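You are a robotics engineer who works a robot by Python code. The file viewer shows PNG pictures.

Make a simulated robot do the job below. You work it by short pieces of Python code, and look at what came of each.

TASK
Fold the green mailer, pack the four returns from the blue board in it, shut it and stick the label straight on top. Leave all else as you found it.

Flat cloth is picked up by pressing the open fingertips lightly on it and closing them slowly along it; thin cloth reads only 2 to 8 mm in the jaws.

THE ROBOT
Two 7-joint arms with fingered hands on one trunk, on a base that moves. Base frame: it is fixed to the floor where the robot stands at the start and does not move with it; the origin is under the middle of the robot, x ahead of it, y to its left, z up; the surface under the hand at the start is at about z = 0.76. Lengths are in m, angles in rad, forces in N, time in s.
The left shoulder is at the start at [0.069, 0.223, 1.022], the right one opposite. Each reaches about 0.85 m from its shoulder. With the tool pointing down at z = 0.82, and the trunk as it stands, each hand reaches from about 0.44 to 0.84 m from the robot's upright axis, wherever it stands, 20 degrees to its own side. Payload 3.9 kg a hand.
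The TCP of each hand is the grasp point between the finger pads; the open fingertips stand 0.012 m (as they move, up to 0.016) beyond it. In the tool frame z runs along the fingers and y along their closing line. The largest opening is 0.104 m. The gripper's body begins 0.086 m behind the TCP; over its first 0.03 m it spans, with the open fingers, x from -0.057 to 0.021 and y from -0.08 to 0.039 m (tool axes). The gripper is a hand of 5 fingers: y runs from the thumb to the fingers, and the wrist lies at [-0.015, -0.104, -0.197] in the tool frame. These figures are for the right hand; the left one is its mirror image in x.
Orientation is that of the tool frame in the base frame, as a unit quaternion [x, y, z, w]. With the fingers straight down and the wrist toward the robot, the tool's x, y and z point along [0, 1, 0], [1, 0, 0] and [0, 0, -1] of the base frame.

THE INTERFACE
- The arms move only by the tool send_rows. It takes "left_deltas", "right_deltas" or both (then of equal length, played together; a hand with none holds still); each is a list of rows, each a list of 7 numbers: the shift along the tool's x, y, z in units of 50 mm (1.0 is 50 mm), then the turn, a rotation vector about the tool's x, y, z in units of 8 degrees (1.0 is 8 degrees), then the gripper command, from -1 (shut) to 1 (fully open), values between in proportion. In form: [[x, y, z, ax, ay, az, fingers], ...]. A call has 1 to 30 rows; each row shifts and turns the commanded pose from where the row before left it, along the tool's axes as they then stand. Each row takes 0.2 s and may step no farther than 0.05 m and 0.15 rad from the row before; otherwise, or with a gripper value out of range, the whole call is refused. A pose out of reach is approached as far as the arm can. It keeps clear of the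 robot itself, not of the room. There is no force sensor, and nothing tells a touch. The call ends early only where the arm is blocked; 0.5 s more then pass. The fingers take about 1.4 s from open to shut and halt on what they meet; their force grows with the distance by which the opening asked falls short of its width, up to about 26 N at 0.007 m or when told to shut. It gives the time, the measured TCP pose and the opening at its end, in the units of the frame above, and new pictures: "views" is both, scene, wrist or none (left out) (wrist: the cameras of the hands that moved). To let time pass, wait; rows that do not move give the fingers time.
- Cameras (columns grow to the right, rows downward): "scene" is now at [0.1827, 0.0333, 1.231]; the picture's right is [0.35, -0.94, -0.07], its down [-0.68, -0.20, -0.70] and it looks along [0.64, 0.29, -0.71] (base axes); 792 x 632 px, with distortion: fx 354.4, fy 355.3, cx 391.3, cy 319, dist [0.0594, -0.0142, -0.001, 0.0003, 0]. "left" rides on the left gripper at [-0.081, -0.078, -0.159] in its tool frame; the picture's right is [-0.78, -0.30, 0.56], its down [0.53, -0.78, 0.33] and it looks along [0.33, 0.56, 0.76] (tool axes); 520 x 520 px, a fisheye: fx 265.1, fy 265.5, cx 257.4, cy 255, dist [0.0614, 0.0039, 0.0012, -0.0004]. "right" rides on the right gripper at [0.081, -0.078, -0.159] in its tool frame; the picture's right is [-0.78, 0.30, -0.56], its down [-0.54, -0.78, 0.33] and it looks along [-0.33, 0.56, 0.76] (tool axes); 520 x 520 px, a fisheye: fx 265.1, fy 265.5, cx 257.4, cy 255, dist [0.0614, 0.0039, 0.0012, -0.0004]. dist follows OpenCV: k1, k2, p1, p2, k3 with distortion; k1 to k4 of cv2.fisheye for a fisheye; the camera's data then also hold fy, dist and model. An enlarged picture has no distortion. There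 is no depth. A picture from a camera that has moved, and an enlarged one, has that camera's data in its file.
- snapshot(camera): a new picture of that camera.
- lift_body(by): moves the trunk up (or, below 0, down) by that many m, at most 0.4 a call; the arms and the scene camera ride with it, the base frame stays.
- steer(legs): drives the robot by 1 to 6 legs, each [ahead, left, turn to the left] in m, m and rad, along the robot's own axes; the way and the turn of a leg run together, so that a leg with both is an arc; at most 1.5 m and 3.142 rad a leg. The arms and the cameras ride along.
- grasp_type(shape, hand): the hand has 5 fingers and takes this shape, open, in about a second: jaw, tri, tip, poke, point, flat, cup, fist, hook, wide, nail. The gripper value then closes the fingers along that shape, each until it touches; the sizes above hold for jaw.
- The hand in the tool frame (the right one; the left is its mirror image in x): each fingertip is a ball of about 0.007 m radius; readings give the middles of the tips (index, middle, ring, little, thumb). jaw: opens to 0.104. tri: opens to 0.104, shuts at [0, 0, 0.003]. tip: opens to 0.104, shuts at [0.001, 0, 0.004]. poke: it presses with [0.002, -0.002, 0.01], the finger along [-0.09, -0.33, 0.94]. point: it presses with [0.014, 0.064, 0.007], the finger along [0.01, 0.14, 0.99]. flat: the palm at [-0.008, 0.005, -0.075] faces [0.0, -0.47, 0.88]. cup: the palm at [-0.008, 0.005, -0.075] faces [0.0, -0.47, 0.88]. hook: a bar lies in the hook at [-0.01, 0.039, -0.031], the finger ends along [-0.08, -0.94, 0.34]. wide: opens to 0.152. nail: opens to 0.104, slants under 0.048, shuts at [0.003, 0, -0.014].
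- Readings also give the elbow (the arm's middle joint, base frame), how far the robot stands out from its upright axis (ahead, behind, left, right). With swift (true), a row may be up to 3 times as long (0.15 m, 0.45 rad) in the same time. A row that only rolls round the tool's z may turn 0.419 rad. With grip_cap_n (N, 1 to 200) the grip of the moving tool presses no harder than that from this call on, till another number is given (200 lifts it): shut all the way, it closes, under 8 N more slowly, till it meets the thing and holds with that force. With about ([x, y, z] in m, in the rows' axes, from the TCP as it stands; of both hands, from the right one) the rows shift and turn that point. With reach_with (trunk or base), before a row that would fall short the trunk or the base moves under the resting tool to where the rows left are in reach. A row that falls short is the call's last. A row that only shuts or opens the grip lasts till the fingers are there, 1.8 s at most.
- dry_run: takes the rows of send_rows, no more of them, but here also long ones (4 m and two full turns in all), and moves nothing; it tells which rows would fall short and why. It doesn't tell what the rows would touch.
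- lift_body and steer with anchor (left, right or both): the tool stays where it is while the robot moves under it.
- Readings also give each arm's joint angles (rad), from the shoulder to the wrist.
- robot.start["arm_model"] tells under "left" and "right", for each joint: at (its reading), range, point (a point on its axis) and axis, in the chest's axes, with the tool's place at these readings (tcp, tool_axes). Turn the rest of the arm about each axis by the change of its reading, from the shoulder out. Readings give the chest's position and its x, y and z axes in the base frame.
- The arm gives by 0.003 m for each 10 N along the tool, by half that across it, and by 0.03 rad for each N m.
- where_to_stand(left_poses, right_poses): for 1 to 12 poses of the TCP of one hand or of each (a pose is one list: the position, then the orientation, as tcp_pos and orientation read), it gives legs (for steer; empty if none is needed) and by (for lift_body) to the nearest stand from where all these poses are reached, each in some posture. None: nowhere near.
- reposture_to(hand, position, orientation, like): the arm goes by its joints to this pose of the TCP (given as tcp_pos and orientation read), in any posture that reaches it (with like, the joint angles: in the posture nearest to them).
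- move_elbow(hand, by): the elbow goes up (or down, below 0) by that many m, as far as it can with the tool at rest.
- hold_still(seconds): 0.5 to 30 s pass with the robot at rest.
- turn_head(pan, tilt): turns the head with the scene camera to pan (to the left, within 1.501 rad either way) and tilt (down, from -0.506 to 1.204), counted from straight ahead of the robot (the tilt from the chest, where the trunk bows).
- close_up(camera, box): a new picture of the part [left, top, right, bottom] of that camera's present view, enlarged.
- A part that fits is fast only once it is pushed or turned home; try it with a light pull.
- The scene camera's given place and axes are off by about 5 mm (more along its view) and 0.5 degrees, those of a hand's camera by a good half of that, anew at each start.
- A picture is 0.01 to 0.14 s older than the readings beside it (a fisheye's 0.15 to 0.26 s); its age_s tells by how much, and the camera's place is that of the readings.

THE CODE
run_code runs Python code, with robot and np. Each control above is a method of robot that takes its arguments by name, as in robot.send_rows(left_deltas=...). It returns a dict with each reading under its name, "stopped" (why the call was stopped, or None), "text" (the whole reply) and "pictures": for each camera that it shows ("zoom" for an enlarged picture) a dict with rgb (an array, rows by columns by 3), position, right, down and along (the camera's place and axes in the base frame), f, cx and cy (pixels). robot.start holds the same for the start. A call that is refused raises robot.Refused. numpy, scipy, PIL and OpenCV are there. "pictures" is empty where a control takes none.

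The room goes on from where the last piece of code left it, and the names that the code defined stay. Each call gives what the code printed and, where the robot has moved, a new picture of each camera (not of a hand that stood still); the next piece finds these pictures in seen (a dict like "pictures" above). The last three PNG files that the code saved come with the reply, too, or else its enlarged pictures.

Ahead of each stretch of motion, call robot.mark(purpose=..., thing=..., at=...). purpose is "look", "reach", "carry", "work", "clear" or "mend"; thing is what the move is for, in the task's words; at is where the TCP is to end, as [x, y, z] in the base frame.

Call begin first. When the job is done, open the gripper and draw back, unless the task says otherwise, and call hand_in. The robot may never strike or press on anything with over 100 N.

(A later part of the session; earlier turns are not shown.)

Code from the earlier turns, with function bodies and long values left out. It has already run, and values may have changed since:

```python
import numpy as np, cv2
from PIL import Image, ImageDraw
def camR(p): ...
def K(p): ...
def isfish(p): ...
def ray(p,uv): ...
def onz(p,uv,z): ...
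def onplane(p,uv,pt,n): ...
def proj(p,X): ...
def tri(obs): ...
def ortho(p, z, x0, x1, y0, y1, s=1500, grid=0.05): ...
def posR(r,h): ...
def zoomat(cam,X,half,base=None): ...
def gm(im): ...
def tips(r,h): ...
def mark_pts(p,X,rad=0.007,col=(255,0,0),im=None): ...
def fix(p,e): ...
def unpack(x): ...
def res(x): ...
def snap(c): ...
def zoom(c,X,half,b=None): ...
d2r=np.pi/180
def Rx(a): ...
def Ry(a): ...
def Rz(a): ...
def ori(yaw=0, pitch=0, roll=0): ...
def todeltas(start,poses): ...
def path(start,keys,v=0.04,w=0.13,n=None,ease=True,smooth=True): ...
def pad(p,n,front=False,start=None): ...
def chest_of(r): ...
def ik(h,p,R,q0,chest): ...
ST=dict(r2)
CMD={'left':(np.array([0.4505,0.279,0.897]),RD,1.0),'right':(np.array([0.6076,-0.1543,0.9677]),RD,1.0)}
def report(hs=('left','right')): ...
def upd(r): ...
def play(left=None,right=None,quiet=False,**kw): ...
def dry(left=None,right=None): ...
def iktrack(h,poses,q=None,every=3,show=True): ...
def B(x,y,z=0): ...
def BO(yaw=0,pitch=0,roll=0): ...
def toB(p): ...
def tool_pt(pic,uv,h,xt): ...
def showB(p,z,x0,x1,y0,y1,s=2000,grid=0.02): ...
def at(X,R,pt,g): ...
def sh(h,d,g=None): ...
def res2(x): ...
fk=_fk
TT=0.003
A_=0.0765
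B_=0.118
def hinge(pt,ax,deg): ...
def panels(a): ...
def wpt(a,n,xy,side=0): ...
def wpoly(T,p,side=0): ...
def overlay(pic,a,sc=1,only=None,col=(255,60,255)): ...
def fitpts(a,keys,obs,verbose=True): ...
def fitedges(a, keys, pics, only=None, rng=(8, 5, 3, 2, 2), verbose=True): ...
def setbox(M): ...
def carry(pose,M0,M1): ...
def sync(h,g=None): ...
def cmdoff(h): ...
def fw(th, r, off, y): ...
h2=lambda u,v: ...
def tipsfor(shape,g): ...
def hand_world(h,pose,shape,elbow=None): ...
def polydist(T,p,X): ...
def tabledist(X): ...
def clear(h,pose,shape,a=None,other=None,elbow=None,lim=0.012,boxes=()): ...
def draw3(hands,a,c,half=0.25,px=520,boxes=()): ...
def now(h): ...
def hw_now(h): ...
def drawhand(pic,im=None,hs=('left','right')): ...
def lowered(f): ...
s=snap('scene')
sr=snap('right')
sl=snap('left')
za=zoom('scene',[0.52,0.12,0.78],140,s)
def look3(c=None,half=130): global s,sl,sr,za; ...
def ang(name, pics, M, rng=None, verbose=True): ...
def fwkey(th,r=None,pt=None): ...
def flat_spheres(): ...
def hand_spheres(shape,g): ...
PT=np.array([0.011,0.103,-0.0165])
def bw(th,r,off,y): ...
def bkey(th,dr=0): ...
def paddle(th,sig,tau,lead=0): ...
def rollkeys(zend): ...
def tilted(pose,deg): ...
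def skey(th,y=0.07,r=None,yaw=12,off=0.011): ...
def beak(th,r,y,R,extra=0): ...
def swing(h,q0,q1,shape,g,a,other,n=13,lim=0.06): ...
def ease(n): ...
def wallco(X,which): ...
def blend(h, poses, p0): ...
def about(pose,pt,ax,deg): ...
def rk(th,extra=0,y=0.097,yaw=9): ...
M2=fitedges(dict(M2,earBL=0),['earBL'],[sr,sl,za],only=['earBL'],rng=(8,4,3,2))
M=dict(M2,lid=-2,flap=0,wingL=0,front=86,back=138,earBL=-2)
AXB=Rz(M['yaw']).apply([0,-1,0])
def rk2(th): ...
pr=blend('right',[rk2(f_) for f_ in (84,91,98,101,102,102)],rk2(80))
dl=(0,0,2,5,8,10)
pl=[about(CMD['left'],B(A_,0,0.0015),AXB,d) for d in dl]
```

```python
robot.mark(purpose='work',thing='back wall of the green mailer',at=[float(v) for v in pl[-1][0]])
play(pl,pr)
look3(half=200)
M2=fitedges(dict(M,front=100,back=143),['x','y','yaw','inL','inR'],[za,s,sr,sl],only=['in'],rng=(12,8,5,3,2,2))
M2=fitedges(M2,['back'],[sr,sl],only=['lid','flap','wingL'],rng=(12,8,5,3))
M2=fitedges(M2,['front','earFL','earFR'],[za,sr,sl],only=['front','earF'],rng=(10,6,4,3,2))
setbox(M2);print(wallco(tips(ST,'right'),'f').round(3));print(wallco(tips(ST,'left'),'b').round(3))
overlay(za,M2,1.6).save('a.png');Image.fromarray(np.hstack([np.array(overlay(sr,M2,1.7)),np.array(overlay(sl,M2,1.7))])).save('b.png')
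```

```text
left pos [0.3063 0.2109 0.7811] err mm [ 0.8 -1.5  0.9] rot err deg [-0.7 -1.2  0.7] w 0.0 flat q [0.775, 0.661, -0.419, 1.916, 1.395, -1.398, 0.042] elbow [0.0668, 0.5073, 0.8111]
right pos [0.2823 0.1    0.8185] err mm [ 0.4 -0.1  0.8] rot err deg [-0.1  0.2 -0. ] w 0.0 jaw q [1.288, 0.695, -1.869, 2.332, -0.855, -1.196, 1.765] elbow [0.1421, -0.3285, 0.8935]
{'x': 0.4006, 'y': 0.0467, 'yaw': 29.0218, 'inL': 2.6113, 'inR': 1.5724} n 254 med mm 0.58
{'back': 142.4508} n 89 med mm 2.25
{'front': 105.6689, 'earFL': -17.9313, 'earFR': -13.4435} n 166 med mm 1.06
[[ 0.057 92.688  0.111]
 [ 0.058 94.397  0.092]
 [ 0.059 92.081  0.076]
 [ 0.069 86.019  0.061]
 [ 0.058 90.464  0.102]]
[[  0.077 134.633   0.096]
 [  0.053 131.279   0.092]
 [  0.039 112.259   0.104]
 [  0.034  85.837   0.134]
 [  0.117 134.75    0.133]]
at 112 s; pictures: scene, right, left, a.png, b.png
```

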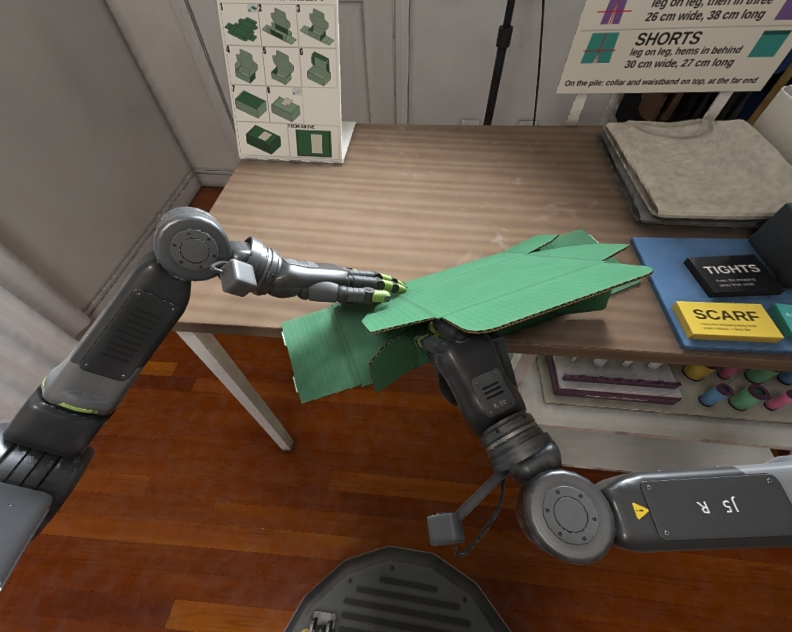

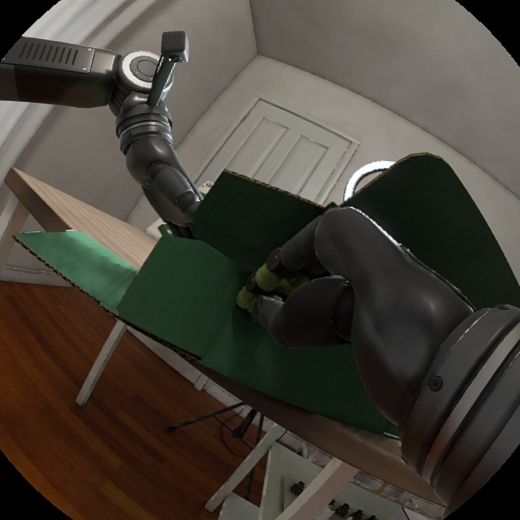

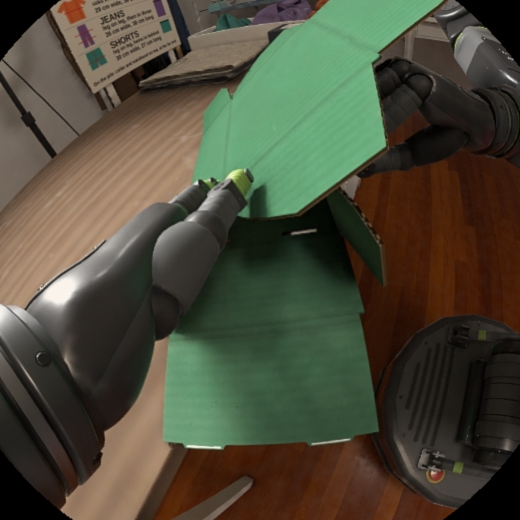

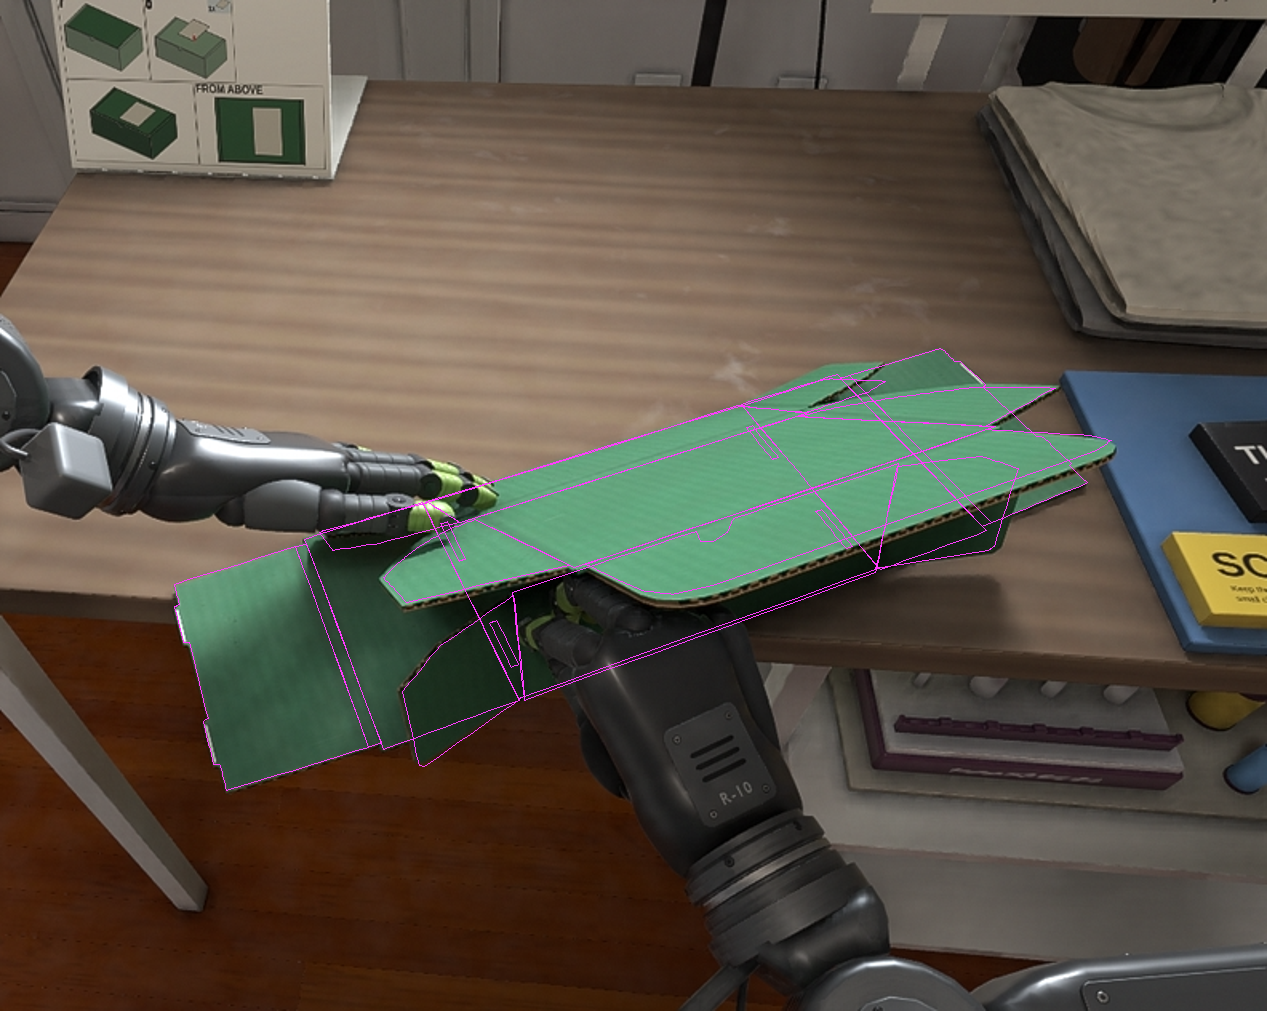

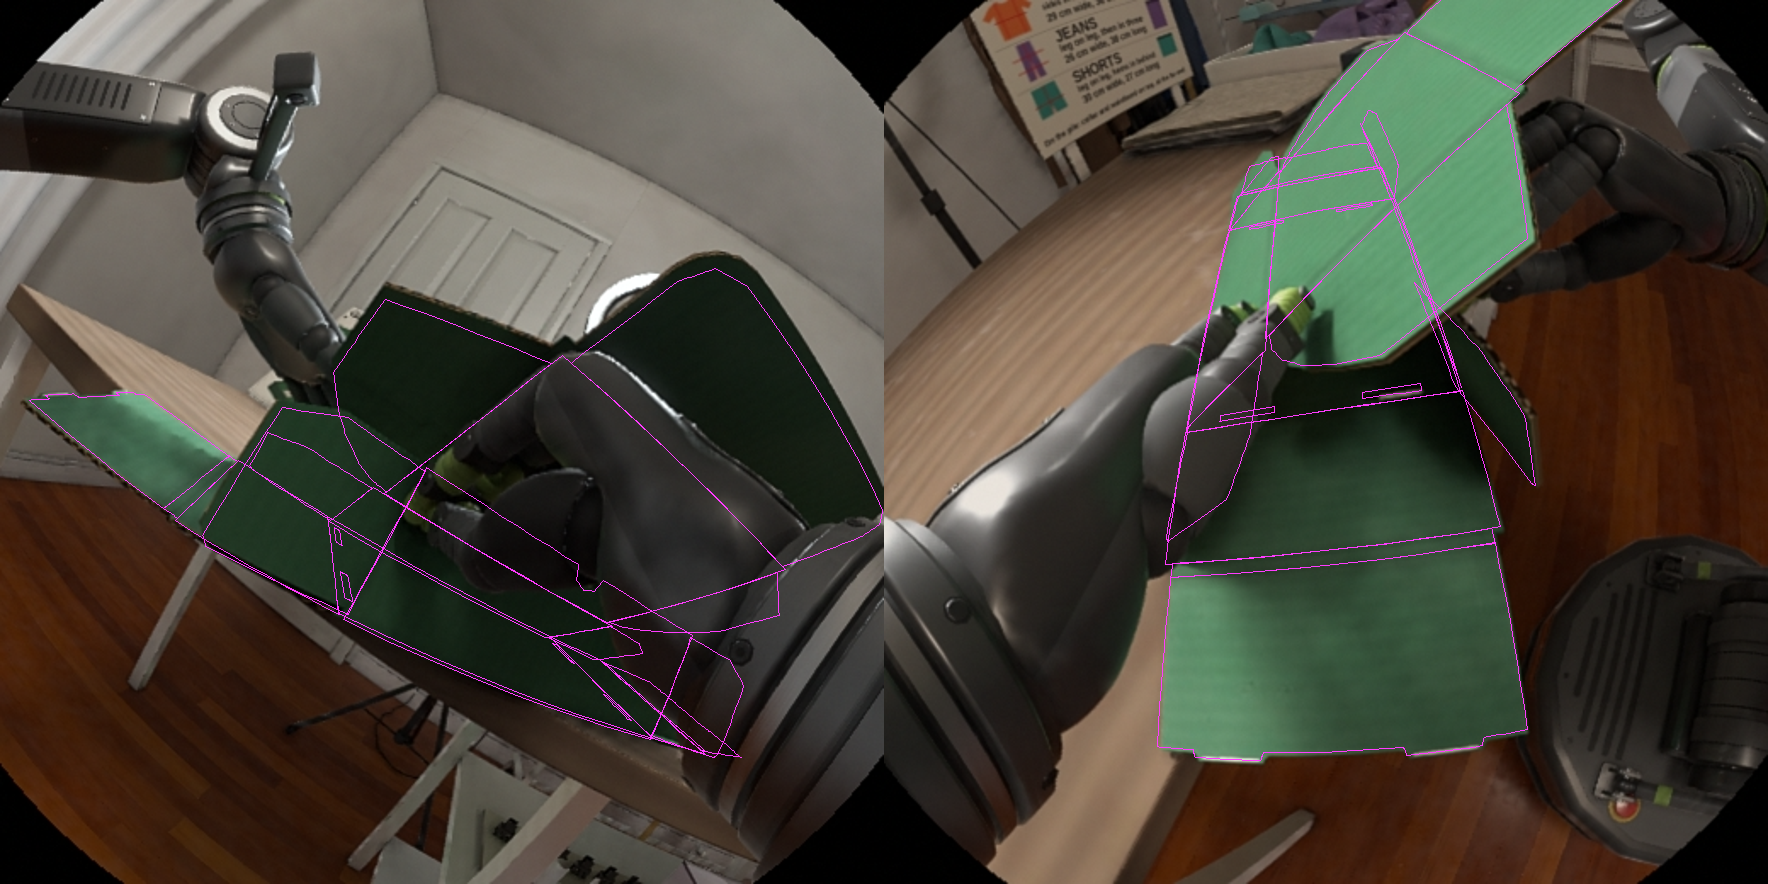

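```python
M=dict(M2,earFR=-17);setbox(M)
print(wallco(CMD['left'][0]+CMD['left'][1].apply(PT),'b'),[(bkey(t)[1]*CMD['left'][1].inv()).magnitude()/d2r for t in (140,150,155,160)])
def earframe(a,name):
    T=panels(a)[name][0];sx=-1 if name[3]=='F' else 1;sy=1 if name[4]=='L' else -1
    o=(T@[sx*A_,sy*.115,TT/2,1])[:3];return o,T[:3,0]*sx,T[:3,1]*sy,T[:3,2]   # foot of hinge, up, radial, inward normal
def earkey(h,a,name,phi,r,u,R,shape='tip',g=-1,gap=0):
    o,up,rad,n=earframe(dict(a,**{name:phi}),name)
    T,_=tipsfor(shape,g);T=T[[0,4]]*([-1,1,1] if h=='left' else 1);c=T.mean(0)
    off=(R.apply(T-c)@n).max()+0.0085+gap
    return at(o+up*u+rad*r-n*off,R,c,g)
Mr=dict(M,front=85,back=83,lid=0,x=M['x']+0.008,y=M['y']+0.004,yaw=M['yaw']-2)
setbox(Mr);ch=chest_of(ST);q=np.array(ST['left_joint angles'])
for phi,yaw,roll in [(-20,-15,-55),(0,-15,-55),(30,-10,-55),(60,-2,-55),(90,6,-55),(120,16,-55),(143,24,-55)]:
    p=earkey('left',Mr,'earBL',phi,0.058,0.026,BO(yaw,0,roll));q,e,er=ik('left',p[0],p[1],q,ch)
    print(phi,toB(p[0]).round(3),q.round(2),'%.3f'%e,clear('left',p,'tip',dict(Mr,earBL=max(phi,0)),elbow=fk('left',q,ch)[2][3],lim=0.02))
Mr2=dict(Mr,earBL=85,front=89)
PIN=(B(-A_,-0.02,0.043),BO(0,8,15),-1);HR=hand_world('right',PIN,'jaw')
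qq,e,er=ik('right',PIN[0],PIN[1],np.array(ST['right_joint angles']),ch);print('pinch',qq.round(2),e,clear('right',PIN,'jaw',Mr2,lim=0.03))
for phi,yaw,roll in [(-35,25,-55),(-17,25,-55),(20,20,-52),(60,12,-45),(90,5,-40),(120,-3,-35),(143,-8,-32)]:
    p=earkey('left',Mr2,'earFL',phi,0.058,0.026,BO(yaw,0,roll));q,e,er=ik('left',p[0],p[1],q,ch)
    print(phi,toB(p[0]).round(3),q.round(2),'%.3f'%e,clear('left',p,'tip',dict(Mr2,earFL=max(phi,-17)),elbow=fk('left',q,ch)[2][3],lim=0.02,other=HR))
setbox(M)
```

```text
[[  0.0507 138.8404   0.0956]] [18.722573701862697, 9.567232771280157, 5.384660070744202, 3.4541211759097523]
-20 [0.114 0.167 0.025] [ 0.56  0.4  -0.07  1.82  0.9  -1.1   0.76] 0.000 table:l1 9,l2 9,l3 11 | earBL:t2 8,t3 10
0 [0.096 0.176 0.027] [ 0.5   0.41 -0.05  1.9   0.89 -1.11  0.79] 0.000 table:l1 11,l2 11,l3 14 | earBL:t3 -6,t2 -1 | outL:t3 17
30 [0.063 0.175 0.031] [ 0.4   0.35 -0.05  2.07  0.71 -1.15  0.94] 0.000 table:l1 15,l2 15,l3 18 | earBL:t3 -1 | outL:t3 19,i3 19 | inL:l3 13,l2 13
60 [0.036 0.157 0.034] [ 0.34  0.21 -0.11  2.21  0.4  -1.21  1.09] 0.000 table:l1 18,l2 18 | earBL:t3 -1 | spL:l1 19,l2 19 | inL:l1 14,l2 14,l3 17
90 [0.022 0.127 0.036] [ 0.33  0.04 -0.22  2.24  0.06 -1.25  1.2 ] 0.000 table:l1 20,l2 20 | earBL:t3 -1,i3 2 | outL:l1 17,l2 17,l3 20 | spL:l1 17,l2 17 | inL:l1 19,l2 19
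120 [0.024 0.097 0.035] [ 0.33 -0.12 -0.33  2.17 -0.29 -1.25  1.32] 0.000 table:l1 20,l2 20 | earBL:i3 -0,t3 2 | outL:l1 17,l2 17,l3 19
143 [0.035 0.078 0.034] [ 0.36 -0.22 -0.38  2.07 -0.52 -1.24  1.45] 0.000 table:l1 18,l2 18 | back:m2 20,m1 20,i1 20 | earFL:cuff 2 | earBL:i3 -0,i2 3,t3 6 | outL:l1 15,l2 15,l3 18
pinch [ 1.96  0.89 -1.96  2.07  0.98 -0.61  1.16] 3.069396676920821e-05 floor:r3 27,m3 27,t3 29 | front:t3 -2,m3 -0,i3 -0
-35 [-0.124  0.156  0.028] [-0.15 -0.1  -0.77  2.48 -0.93 -1.25  1.62] 0.001 earFL:i2 -1,i1 1,i3 5
-17 [-0.11   0.168  0.028] [-0.14 -0.08 -0.72  2.48 -0.92 -1.24  1.63] 0.004 earFL:i3 -8,i2 -6
20 [-0.071  0.177  0.029] [ 0.03 -0.   -0.57  2.48 -0.64 -1.35  1.51] 0.008 earFL:i3 -3,i2 -1 | outL:t3 17,i3 17 | inL:l1 12,l2 12,r2 17
60 [-0.032  0.155  0.03 ] [ 0.28  0.05 -0.41  2.42 -0.23 -1.54  1.29] 0.000 earFL:i3 0,t3 3,i2 5 | outL:t3 18,i3 18
90 [-0.019  0.127  0.031] [ 0.42  0.04 -0.41  2.3  -0.11 -1.6   1.2 ] 0.000 floor:t3 19,i3 19 | earFL:t3 -1,i3 2 | earBL:i3 6,i2 6 | outL:t3 18,i3 18
120 [-0.021  0.098  0.031] [ 0.53  0.03 -0.44  2.21 -0.03 -1.65  1.1 ] 0.000 floor:t3 18,i3 18 | earFL:t3 -1,t2 4 | earBL:m2 -8,m1 -8,i1 -6
143 [-0.031  0.079  0.031] [ 0.59  0.01 -0.48  2.16  0.   -1.68  1.05] 0.000 floor:t3 18,i3 18 | front:t1 7,t2 8 | earFL:t2 -2,t3 -1 | earBL:r2 -2,r1 -2,m1 2
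at 112 s; pictures: none, as the robot has not moved
```

```python
Y1=B_+.0785;Y2=Y1+.007;Y3=Y2+.076
def side2d(to,ti,d,off=0.0085):
    # point beside the inner wall's outer face, in (outward y, z)
    e=lambda a:np.array([np.cos(a*d2r),np.sin(a*d2r)])
    p=np.array([B_,0.0015])+0.0785*e(to)+0.007*e(to+ti/2)
    return p+d*e(to+ti)+off*e(to+ti-90)
def sidekey(h,to,ti,d,pitch,w,x=-0.02,off=0.0085,thumb=None):
    sy=1 if h=='left' else -1;f=side2d(to,ti,d,off)
    if thumb is not None:
        v=f-np.array(thumb);w=np.hypot(*v)-0.014;pitch=np.degrees(np.arctan2(v[1],-v[0]))
    g=w/0.052-1;T=tipsfor('jaw',g)[0];pt=np.array([0,T[1,1],T[1,2]])
    return at(B(x,sy*f[0],f[1]),BO(-90*sy,pitch),pt,g)
SK=[(-6,0,0.058,78,0,None),(10,4,0.058,78,0,None),(30,12,0.057,74,0.012,None),(55,22,0.055,68,0.04,None),(75,32,0.053,65,0.07,None),
    (88,48,0.051,0,0,(0.129,0.042)),(90,70,0.048,0,0,(0.1265,0.04)),(90,95,0.046,0,0,(0.1265,0.04)),(90,120,0.044,0,0,(0.1265,0.04)),(90,145,0.041,0,0,(0.1265,0.04)),(90,165,0.039,0,0,(0.1265,0.04)),(90,180,0.038,0,0,(0.1265,0.04))]
setbox(Mr)
Mr3=dict(Mr2,earFL=88,earBL=88);PIN=(B(-A_,-0.035,0.043),BO(0,8,15),-1);HR=hand_world('right',PIN,'jaw')
for dx in (0,-0.08):
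    ch=chest_of(ST);ch=(ch[0]+[dx,0,0],ch[1]);q=np.array(ST['left_joint angles']);print('base',dx)
    seq=[('BL',phi,earkey('left',Mr,'earBL',phi,0.058,0.026,BO(yaw,0,roll)),'tip',dict(Mr,earBL=max(phi,0))) for phi,yaw,roll in [(-10,-25,-55),(60,-10,-52),(143,12,-45)]]
    seq+=[('FL',phi,earkey('left',Mr2,'earFL',phi,0.058,0.028,BO(yaw,0,roll)),'tip',dict(Mr2,earFL=max(phi,-17))) for phi,yaw,roll in [(-30,20,-55),(20,12,-50),(90,5,-30),(143,0,-22)]]
    seq+=[('side',k[:2],sidekey('left',*k[:5],thumb=k[5]),'jaw',dict(Mr3,outL=max(k[0],0),inL=k[1])) for k in SK]
    for nm,ph,p,shp,a in seq:
        q,e,er=ik('left',p[0],p[1],q,ch);el=fk('left',q,ch)[2][3]
        print(nm,ph,toB(p[0]).round(3),'g%.2f'%p[2],q.round(2),'%.3f'%e,el.round(2),clear('left',p,shp,a,elbow=el,lim=0.01,other=HR) if dx else '')
    print('R',ik('right',PIN[0],PIN[1],np.array(ST['right_joint angles']),ch))
setbox(M)
```

```text
base 0
BL -10 [0.106 0.172 0.026] g-1.00 [ 0.61  0.52 -0.15  1.73  1.17 -1.08  0.6 ] 0.000 [0.04 0.47 0.77] 
BL 60 [0.036 0.156 0.034] g-1.00 [ 0.42  0.33 -0.14  2.16  0.58 -1.22  1.03] 0.000 [-0.01  0.42  0.72] 
BL 143 [0.034 0.079 0.035] g-1.00 [ 0.54 -0.01 -0.43  2.07 -0.2  -1.47  1.36] 0.000 [0.04 0.3  0.72] 
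FL -30 [-0.12  0.16  0.03] g-1.00 [ 0.    0.09 -0.84  2.48 -0.89 -1.38  1.76] 0.006 [-0.14  0.33  0.7 ] 
FL 20 [-0.071  0.177  0.031] g-1.00 [ 0.2   0.21 -0.63  2.48 -0.46 -1.49  1.6 ] 0.016 [-0.08  0.37  0.7 ] 
FL 90 [-0.019  0.126  0.033] g-1.00 [ 0.61  0.12 -0.54  2.25 -0.09 -1.83  1.27] 0.000 [0.05 0.34 0.73] 
FL 143 [-0.031  0.079  0.033] g-1.00 [ 0.75  0.02 -0.65  2.08 -0.12 -1.92  1.21] 0.000 [0.09 0.31 0.75] 
side (-6, 0) [-0.02   0.265 -0.028] g-1.00 [ 0.14  0.78 -0.37  1.56 -0.11  1.11  0.89] 0.000 [-0.09  0.54  0.78] 
side (10, 4) [-0.02   0.266  0.016] g-1.00 [ 0.1   0.85 -0.32  1.71 -0.07  1.02  0.93] 0.000 [-0.09  0.56  0.8 ] 
side (30, 12) [-0.02   0.247  0.065] g-0.77 [ 0.14  0.95 -0.3   1.89 -0.06  0.81  1.01] 0.000 [-0.09  0.58  0.83] 
side (55, 22) [-0.02  0.2   0.1 ] g-0.23 [ 0.35  1.   -0.45  2.01 -0.13  0.54  1.16] 0.000 [-0.05  0.58  0.84] 
side (75, 32) [-0.02   0.152  0.101] g0.35 [ 0.57  0.95 -0.65  2.   -0.23  0.39  1.24] 0.000 [-0.    0.57  0.84] 
side (88, 48) [-0.02   0.112  0.087] g0.57 [ 0.68  0.85 -0.77  1.94 -0.29  0.33  1.25] 0.000 [0.03 0.55 0.83] 
side (90, 70) [-0.02   0.102  0.078] g0.44 [ 1.06  0.96 -1.17  1.99 -0.32  0.15  1.45] 0.000 [0.07 0.57 0.9 ] 
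side (90, 95) [-0.02   0.099  0.068] g0.23 [ 1.64  0.96 -1.76  2.01 -0.22  0.01  1.58] 0.000 [0.11 0.57 0.99] 
side (90, 120) [-0.02   0.1    0.058] g-0.04 [ 2.07  0.8  -2.2   2.   -0.08 -0.03  1.68] 0.000 [0.14 0.54 1.08] 
side (90, 145) [-0.02   0.105  0.051] g-0.35 [ 2.3   0.61 -2.44  1.97  0.02  0.    1.79] 0.000 [0.16 0.49 1.15] 
side (90, 165) [-0.02   0.11   0.047] g-0.61 [ 2.4   0.49 -2.54  1.95 -0.23  0.06  2.16] 0.000 [0.16 0.46 1.18] 
side (90, 180) [-0.02   0.115  0.045] g-0.81 [ 2.42  0.45 -2.54  1.93 -0.65  0.13  2.61] 0.000 [0.16 0.44 1.19] 
R (array([ 1.7256,  0.9507, -1.6705,  2.0503,  1.0548, -0.7231,  0.9551]), np.float64(1.10584119611284e-05), np.float64(0.0006782410583382932))
base -0.08
BL -10 [0.106 0.172 0.026] g-1.00 [ 0.86  0.46 -0.27  1.36  1.23 -1.03  0.46] 0.000 [0.03 0.45 0.8 ] table:l1 10,l2 10 | earBL:t2 5,t3 6
BL 60 [0.036 0.156 0.034] g-1.00 [ 0.63  0.32 -0.21  1.86  0.62 -1.13  0.98] 0.000 [-0.02  0.41  0.75] earBL:t3 -1
BL 143 [0.034 0.079 0.035] g-1.00 [ 0.74  0.01 -0.41  1.78 -0.11 -1.35  1.39] 0.000 [0.01 0.31 0.75] earBL:i3 -2,i2 -2,i1 2
FL -30 [-0.12  0.16  0.03] g-1.00 [ 0.21  0.04 -0.6   2.36 -0.51 -1.37  1.61] 0.000 [-0.15  0.31  0.69] earFL:i2 -6,i3 -1
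FL 20 [-0.071  0.177  0.031] g-1.00 [ 0.36  0.18 -0.42  2.32 -0.12 -1.41  1.46] 0.000 [-0.1   0.36  0.7 ] earFL:i3 -5,i2 -3
FL 90 [-0.019  0.126  0.033] g-1.00 [ 0.75  0.1  -0.48  1.97 -0.02 -1.68  1.24] 0.000 [0.01 0.34 0.75] earFL:t3 -1,i3 2 | earBL:i3 5,i2 5,i1 10
FL 143 [-0.031  0.079  0.033] g-1.00 [ 0.88  0.   -0.58  1.8  -0.04 -1.75  1.18] 0.000 [0.05 0.3  0.78] front:t2 5,t1 9 | earFL:t2 -8,t3 -5 | earBL:r2 5,r1 5,m1 9 | OTHER:cam-cam 30
side (-6, 0) [-0.02   0.265 -0.028] g-1.00 [ 0.44  0.71 -0.52  1.3  -0.11  1.15  0.95] 0.000 [-0.09  0.52  0.78] inL:m2 -8,i2 -8,r2 -6
side (10, 4) [-0.02   0.266  0.016] g-1.00 [ 0.43  0.78 -0.49  1.45 -0.08  1.05  1.  ] 0.000 [-0.1   0.54  0.79] inL:r3 -8,i3 -8,m3 -8
side (30, 12) [-0.02   0.247  0.065] g-0.77 [ 0.49  0.87 -0.51  1.63 -0.09  0.85  1.1 ] 0.000 [-0.09  0.56  0.82] inL:m2 -6,m3 -6,i2 -6
side (55, 22) [-0.02  0.2   0.1 ] g-0.23 [ 0.68  0.89 -0.65  1.73 -0.18  0.62  1.25] 0.000 [-0.06  0.56  0.84] inL:m3 0,i3 0,r3 3
side (75, 32) [-0.02   0.152  0.101] g0.35 [ 0.83  0.82 -0.78  1.71 -0.26  0.5   1.32] 0.000 [-0.02  0.54  0.84] inL:m3 0,i3 1,r3 4
side (88, 48) [-0.02   0.112  0.087] g0.57 [ 0.89  0.72 -0.85  1.63 -0.31  0.46  1.31] 0.000 [0.   0.52 0.83] earFL:t3 5 | outL:t3 2 | inL:m3 -0,i3 1,r3 4
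side (90, 70) [-0.02   0.102  0.078] g0.44 [ 1.17  0.81 -1.17  1.67 -0.39  0.31  1.55] 0.000 [0.03 0.54 0.89] earFL:t3 2 | outL:t3 1 | inL:m3 0,i3 1,r3 4
side (90, 95) [-0.02   0.099  0.068] g0.23 [ 1.57  0.82 -1.62  1.69 -0.45  0.21  1.81] 0.000 [0.06 0.54 0.97] earFL:t3 2 | outL:t3 1 | inL:m3 0,i3 0,r3 4
side (90, 120) [-0.02   0.1    0.058] g-0.04 [ 1.93  0.71 -2.02  1.67 -0.46  0.19  2.04] 0.000 [0.09 0.51 1.05] earFL:t3 2 | outL:t3 1 | inL:m3 -0,i3 0,r3 3
side (90, 145) [-0.02   0.105  0.051] g-0.35 [ 2.13  0.57 -2.26  1.64 -0.45  0.23  2.2 ] 0.000 [0.1  0.48 1.11] earFL:t3 2 | outL:t3 1 | inL:m3 -0,i3 0,r3 2
side (90, 165) [-0.02   0.11   0.047] g-0.61 [ 2.22  0.47 -2.37  1.6  -0.44  0.29  2.29] 0.000 [0.11 0.45 1.14] earFL:t3 1 | outL:t3 0 | inL:m3 -0,i3 0,r3 1
side (90, 180) [-0.02   0.115  0.045] g-0.81 [ 2.26  0.42 -2.43  1.58 -0.43  0.34  2.34] 0.000 [0.11 0.43 1.15] earFL:t3 1,i3 6,m3 6 | earBL:l3 7,r3 7 | outL:t3 0 | inL:i3 -0,m3 -0,r3 1
R (array([ 1.4881,  0.7919, -1.3233,  1.7224,  1.2054, -0.835 ,  0.597 ]), np.float64(1.8731026729737033e-05), np.float64(0.0007377155779182013))
at 112 s; pictures: none, as the robot has not moved
```

```python
setbox(M)
ths=np.array([144,133,121,109,97,86,76,68])
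arc=blend('left',[bkey(t,dr=np.interp(t,[68,148],[-0.006,-0.012])) for t in ths],bkey(149,dr=-0.012))
setbox(Mr);e0=earkey('left',Mr,'earBL',-15,0.058,0.028,BO(-25,0,-55));PRE_L=(B(*(toB(e0[0])+[0.0,0.07,0.05]))+[0.06,0,0],BO(-30,0,-55),1.0);setbox(M)
print(toB(arc[-1][0]),toB(PRE_L[0]),(PRE_L[1]*arc[-1][1].inv()).magnitude()/d2r)
pl=arc+path(arc[-1],[PRE_L],v=0.03)
rows=np.array(todeltas(CMD['left'],pl));print(np.linalg.norm(rows[:,3:6],axis=1).round(2))
qs=iktrack('left',pl,show=False);ch=chest_of(ST)
for i,(p,q) in enumerate(zip(pl,qs)):
    a=dict(M,back=min(142,ths[i]-6),front=100) if i<5 else Mr
    print(i,toB(p[0]).round(3),q.round(2),clear('left',p,'flat',a,elbow=fk('left',q,ch)[2][3],lim=0.015))
print(clear('left',(PRE_L[0]-[0.06,0,0],PRE_L[1],1.0),'tip',Mr,lim=0.05),'||',clear('left',(PRE_L[0]-[0.06,0,0],PRE_L[1],1.0),'flat',Mr,lim=0.05))
dry(pl,None);
```

```text
[0.073  0.1766 0.1235] [0.1804 0.206  0.077 ] 66.0925144340275
[0.75 1.44 1.6  1.61 1.61 1.58 1.62 1.33 0.46 0.92 0.92 0.92 0.92 0.92 0.92 0.92 0.92 0.46]
0 [-0.003  0.19   0.028] [ 0.8   0.64 -0.41  1.84  1.47 -1.44  0.07] back:i3 -7,m3 -4 | lid:i3 -6 | earBL:i3 -2,i1 3,r3 4 | wingL:t3 -4,i3 -3,i1 2
1 [-0.002  0.188  0.044] [ 0.82  0.62 -0.38  1.75  1.59 -1.47  0.15] back:i3 -7,m3 -3 | lid:i3 -7 | earBL:i3 0,r3 4,i1 4 | wingL:i3 -5,t3 -5,i1 1
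2 [0.003 0.185 0.062] [ 0.83  0.59 -0.34  1.65  1.7  -1.51  0.24] back:i3 -4,m3 -2 | lid:i3 -7 | earBL:i3 3,r3 4,m3 4 | wingL:t3 -6,i3 -5
3 [0.012 0.183 0.08 ] [ 0.84  0.56 -0.32  1.55  1.81 -1.53  0.35] back:m3 -2,i3 0,r3 2 | lid:i3 -7 | earBL:r3 2,m3 3,m1 5 | wingL:t3 -8,i3 -6,t2 -2
4 [0.025 0.181 0.096] [ 0.85  0.54 -0.29  1.45  1.89 -1.54  0.47] back:m3 -3,r3 0 | lid:i3 -7 | earBL:r3 1,m3 2,m1 3 | wingL:t3 -8,i3 -7,t2 -6
5 [0.041 0.179 0.109] [ 0.86  0.52 -0.28  1.36  1.98 -1.55  0.59] back:m3 -8,r3 -4 | lid:i3 -1,m3 3 | earBL:r1 -8,m1 -8,r3 -8 | wingL:t3 -10,t2 -10,i1 -9
6 [0.059 0.178 0.118] [ 0.86  0.49 -0.26  1.26  2.06 -1.55  0.71] back:r3 -5,m3 -2 | lid:i3 -1 | earBL:l3 -7,r3 -6,l1 -4 | wingL:i3 -1,i1 5
7 [0.073 0.177 0.124] [ 0.84  0.48 -0.24  1.23  2.12 -1.51  0.82] back:r3 -2 | lid:i3 11,m3 11 | earBL:l3 -7,l1 -4,r3 -2 | wingL:i3 11,m3 14
8 [0.079 0.178 0.121] [ 0.85  0.49 -0.23  1.23  2.08 -1.51  0.8 ] back:r3 11 | earBL:l3 4,l1 7,r3 9
9 [0.091 0.181 0.116] [ 0.87  0.52 -0.24  1.23  2.01 -1.49  0.74] 
10 [0.103 0.185 0.111] [ 0.89  0.55 -0.24  1.25  1.95 -1.46  0.68] 
11 [0.115 0.188 0.105] [ 0.9   0.57 -0.24  1.27  1.89 -1.43  0.63] 
12 [0.127 0.191 0.1  ] [ 0.9   0.6  -0.25  1.3   1.82 -1.39  0.58] 
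13 [0.139 0.195 0.095] [ 0.9   0.62 -0.25  1.33  1.76 -1.34  0.54] 
14 [0.151 0.198 0.09 ] [ 0.9   0.65 -0.25  1.37  1.69 -1.29  0.5 ] 
15 [0.163 0.201 0.085] [ 0.89  0.67 -0.26  1.41  1.61 -1.23  0.47] 
16 [0.174 0.204 0.08 ] [ 0.87  0.69 -0.26  1.45  1.54 -1.16  0.44] 
17 [0.18  0.206 0.077] [ 0.86  0.69 -0.26  1.47  1.5  -1.13  0.43] 
 || table:l3 46
every row is in reach
left fingertips at the last pose, as now bent (base frame): [[0.554, 0.322, 0.862], [0.564, 0.33, 0.84], [0.56, 0.349, 0.826], [0.536, 0.372, 0.814], [0.515, 0.326, 0.898]]
at 114 s; pictures: scene
```

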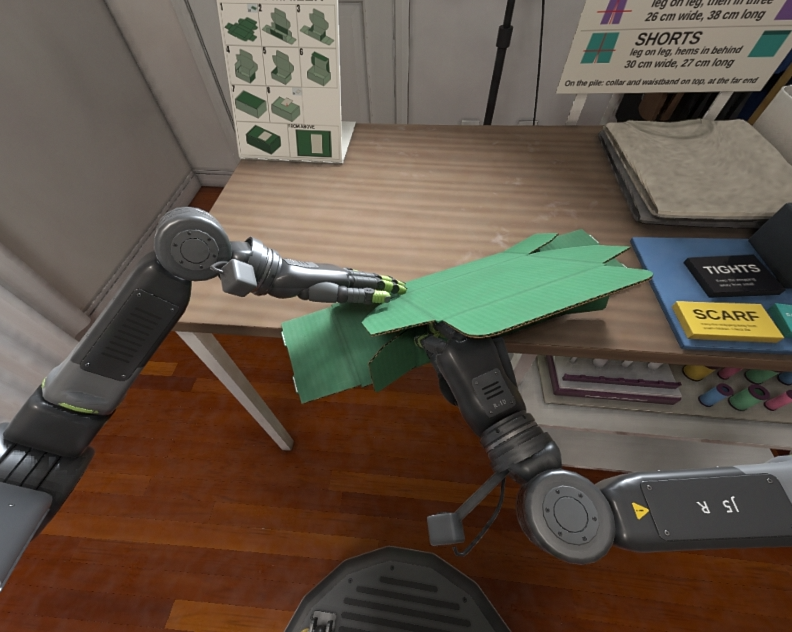

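```python
pl=path(CMD['left'],arc+[PRE_L],v=0.03,w=0.135);print(len(pl))
robot.mark(purpose='clear',thing='back wall of the green mailer',at=[float(v) for v in pl[-1][0]])
play(pl,None)
look3(half=220)
def refit(M,keys2=('back','lid','front','earFL','earFR','earBL','earBR'),pics=None,rng=(15,10,6,3,2,2)):
    pics=pics or [za,s,sr,sl]
    a=fitedges(M,['x','y','yaw','inL','inR'],pics,only=['in'],rng=rng)
    a=fitedges(a,['back'],pics,only=['lid','flap','wing'],rng=(25,15,8,5))
    return a
M2=refit(dict(Mr,earBL=-5,earBR=-10))
overlay(za,M2,1.8).save('a.png')
```

```text
22
left pos [0.4577 0.3146 0.8357] err mm [-0.7  0.2 -1.3] rot err deg [ 0.2 -0.6 -0.1] w 0.0 flat q [0.85, 0.698, -0.257, 1.496, 1.496, -1.122, 0.429] elbow [0.0776, 0.5188, 0.828]
{'x': 0.4072, 'y': 0.0511, 'yaw': 26.5949, 'inL': 2.4128, 'inR': 0.729} n 279 med mm 0.6
{'back': 79.7666} n 468 med mm 2.16
at 122 s; pictures: scene, left, a.png
```

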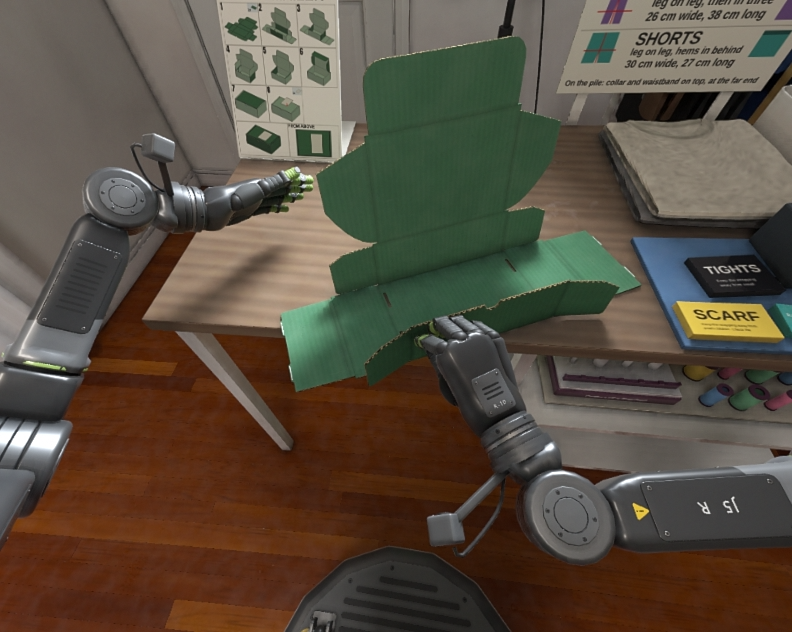

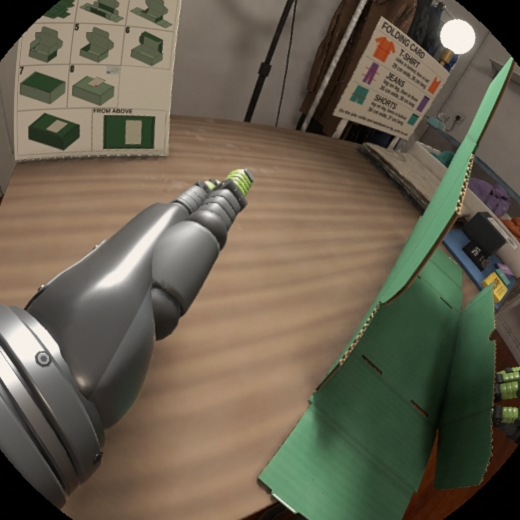

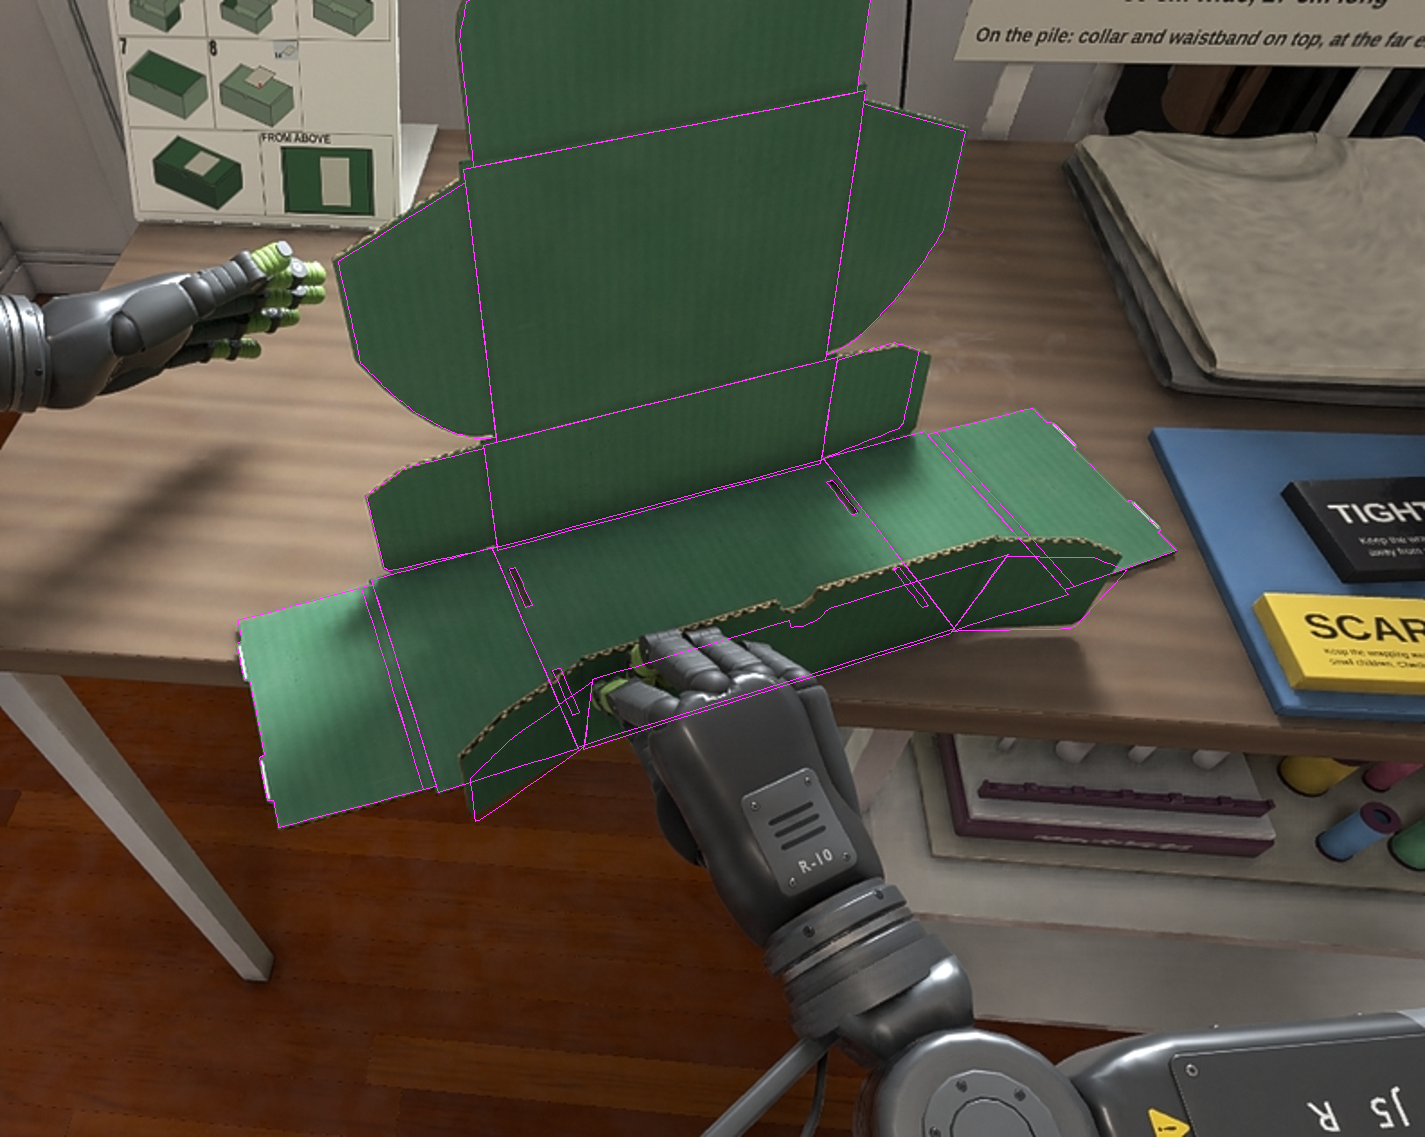

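```python
M=dict(M2,front=93,earBL=-3,earBR=0);setbox(M)
robot.mark(purpose='reach',thing='left ears of the green mailer',at=[float(v) for v in CMD['left'][0]-[0.06,0,0]])
r=upd(robot.steer(legs=[[-0.06,0,0]]))
print(r['robot x, y, heading'])
upd(robot.grasp_type(shape='tip',hand='left'))
sync('left',1.0);sync('right',-1.0)
for h in('left','right'):
    o=cmdoff(h);print(h,o);CMD[h]=(CMD[h][0]+o,CMD[h][1],CMD[h][2])
report();print(ST['left_fingertips'])
look3(half=200)
M2=fitedges(M,['x','y','yaw','inL','inR'],[za,s,sr,sl],only=['in'],rng=(8,5,3,2,2))
M2=fitedges(M2,['back','lid','earBL','earBR','wingL','wingR','flap'],[za,sr,sl],only=['lid','flap','wing','earB'],rng=(10,6,4,3,2))
M2=fitedges(dict(M2,front=85),['front','earFL','earFR'],[za,sr,sl],only=['front','earF'],rng=(10,6,4,3,2))
overlay(za,M2,1.8).save('a.png');Image.fromarray(np.hstack([np.array(overlay(sr,M2,1.7)),np.array(overlay(sl,M2,1.7))])).save('b.png')
```

```text
[-0.2195, 0.0947, -0.004]
left [-0.0014  0.0029  0.0002]
right [-0.001  -0.0005 -0.0008]
left pos [0.3969 0.3135 0.8366] err mm [ 1.4 -2.9 -0.2] rot err deg [0. 0. 0.] w 0.0998 tip q [0.85, 0.698, -0.257, 1.496, 1.496, -1.122, 0.431] elbow [0.0185, 0.5179, 0.83]
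right pos [0.2223 0.1008 0.8182] err mm [1.  0.5 0.8] rot err deg [0. 0. 0.] w 0.0 jaw q [1.288, 0.695, -1.869, 2.334, -0.855, -1.197, 1.763] elbow [0.0783, -0.3264, 0.8935]
[[-0.0012, 0.0595, 0.0018], [0.0096, -0.0031, -0.0446], [0.0247, -0.0058, -0.0516], [0.0366, -0.0088, -0.0571], [-0.0072, -0.0536, 0.0026]]
{'x': 0.4072, 'y': 0.0513, 'yaw': 26.5839, 'inL': 1.953, 'inR': 0.5838} n 301 med mm 0.52
{'back': 79.5036, 'lid': 0.9605, 'earBL': 0.4596, 'earBR': -2.5551, 'wingL': 1.0951, 'wingR': -1.7869, 'flap': -1.6243} n 382 med mm 1.27
{'front': 85.1583, 'earFL': -16.6712, 'earFR': -17.4747} n 271 med mm 0.85
at 128 s; pictures: scene, right, left, a.png, b.png
```

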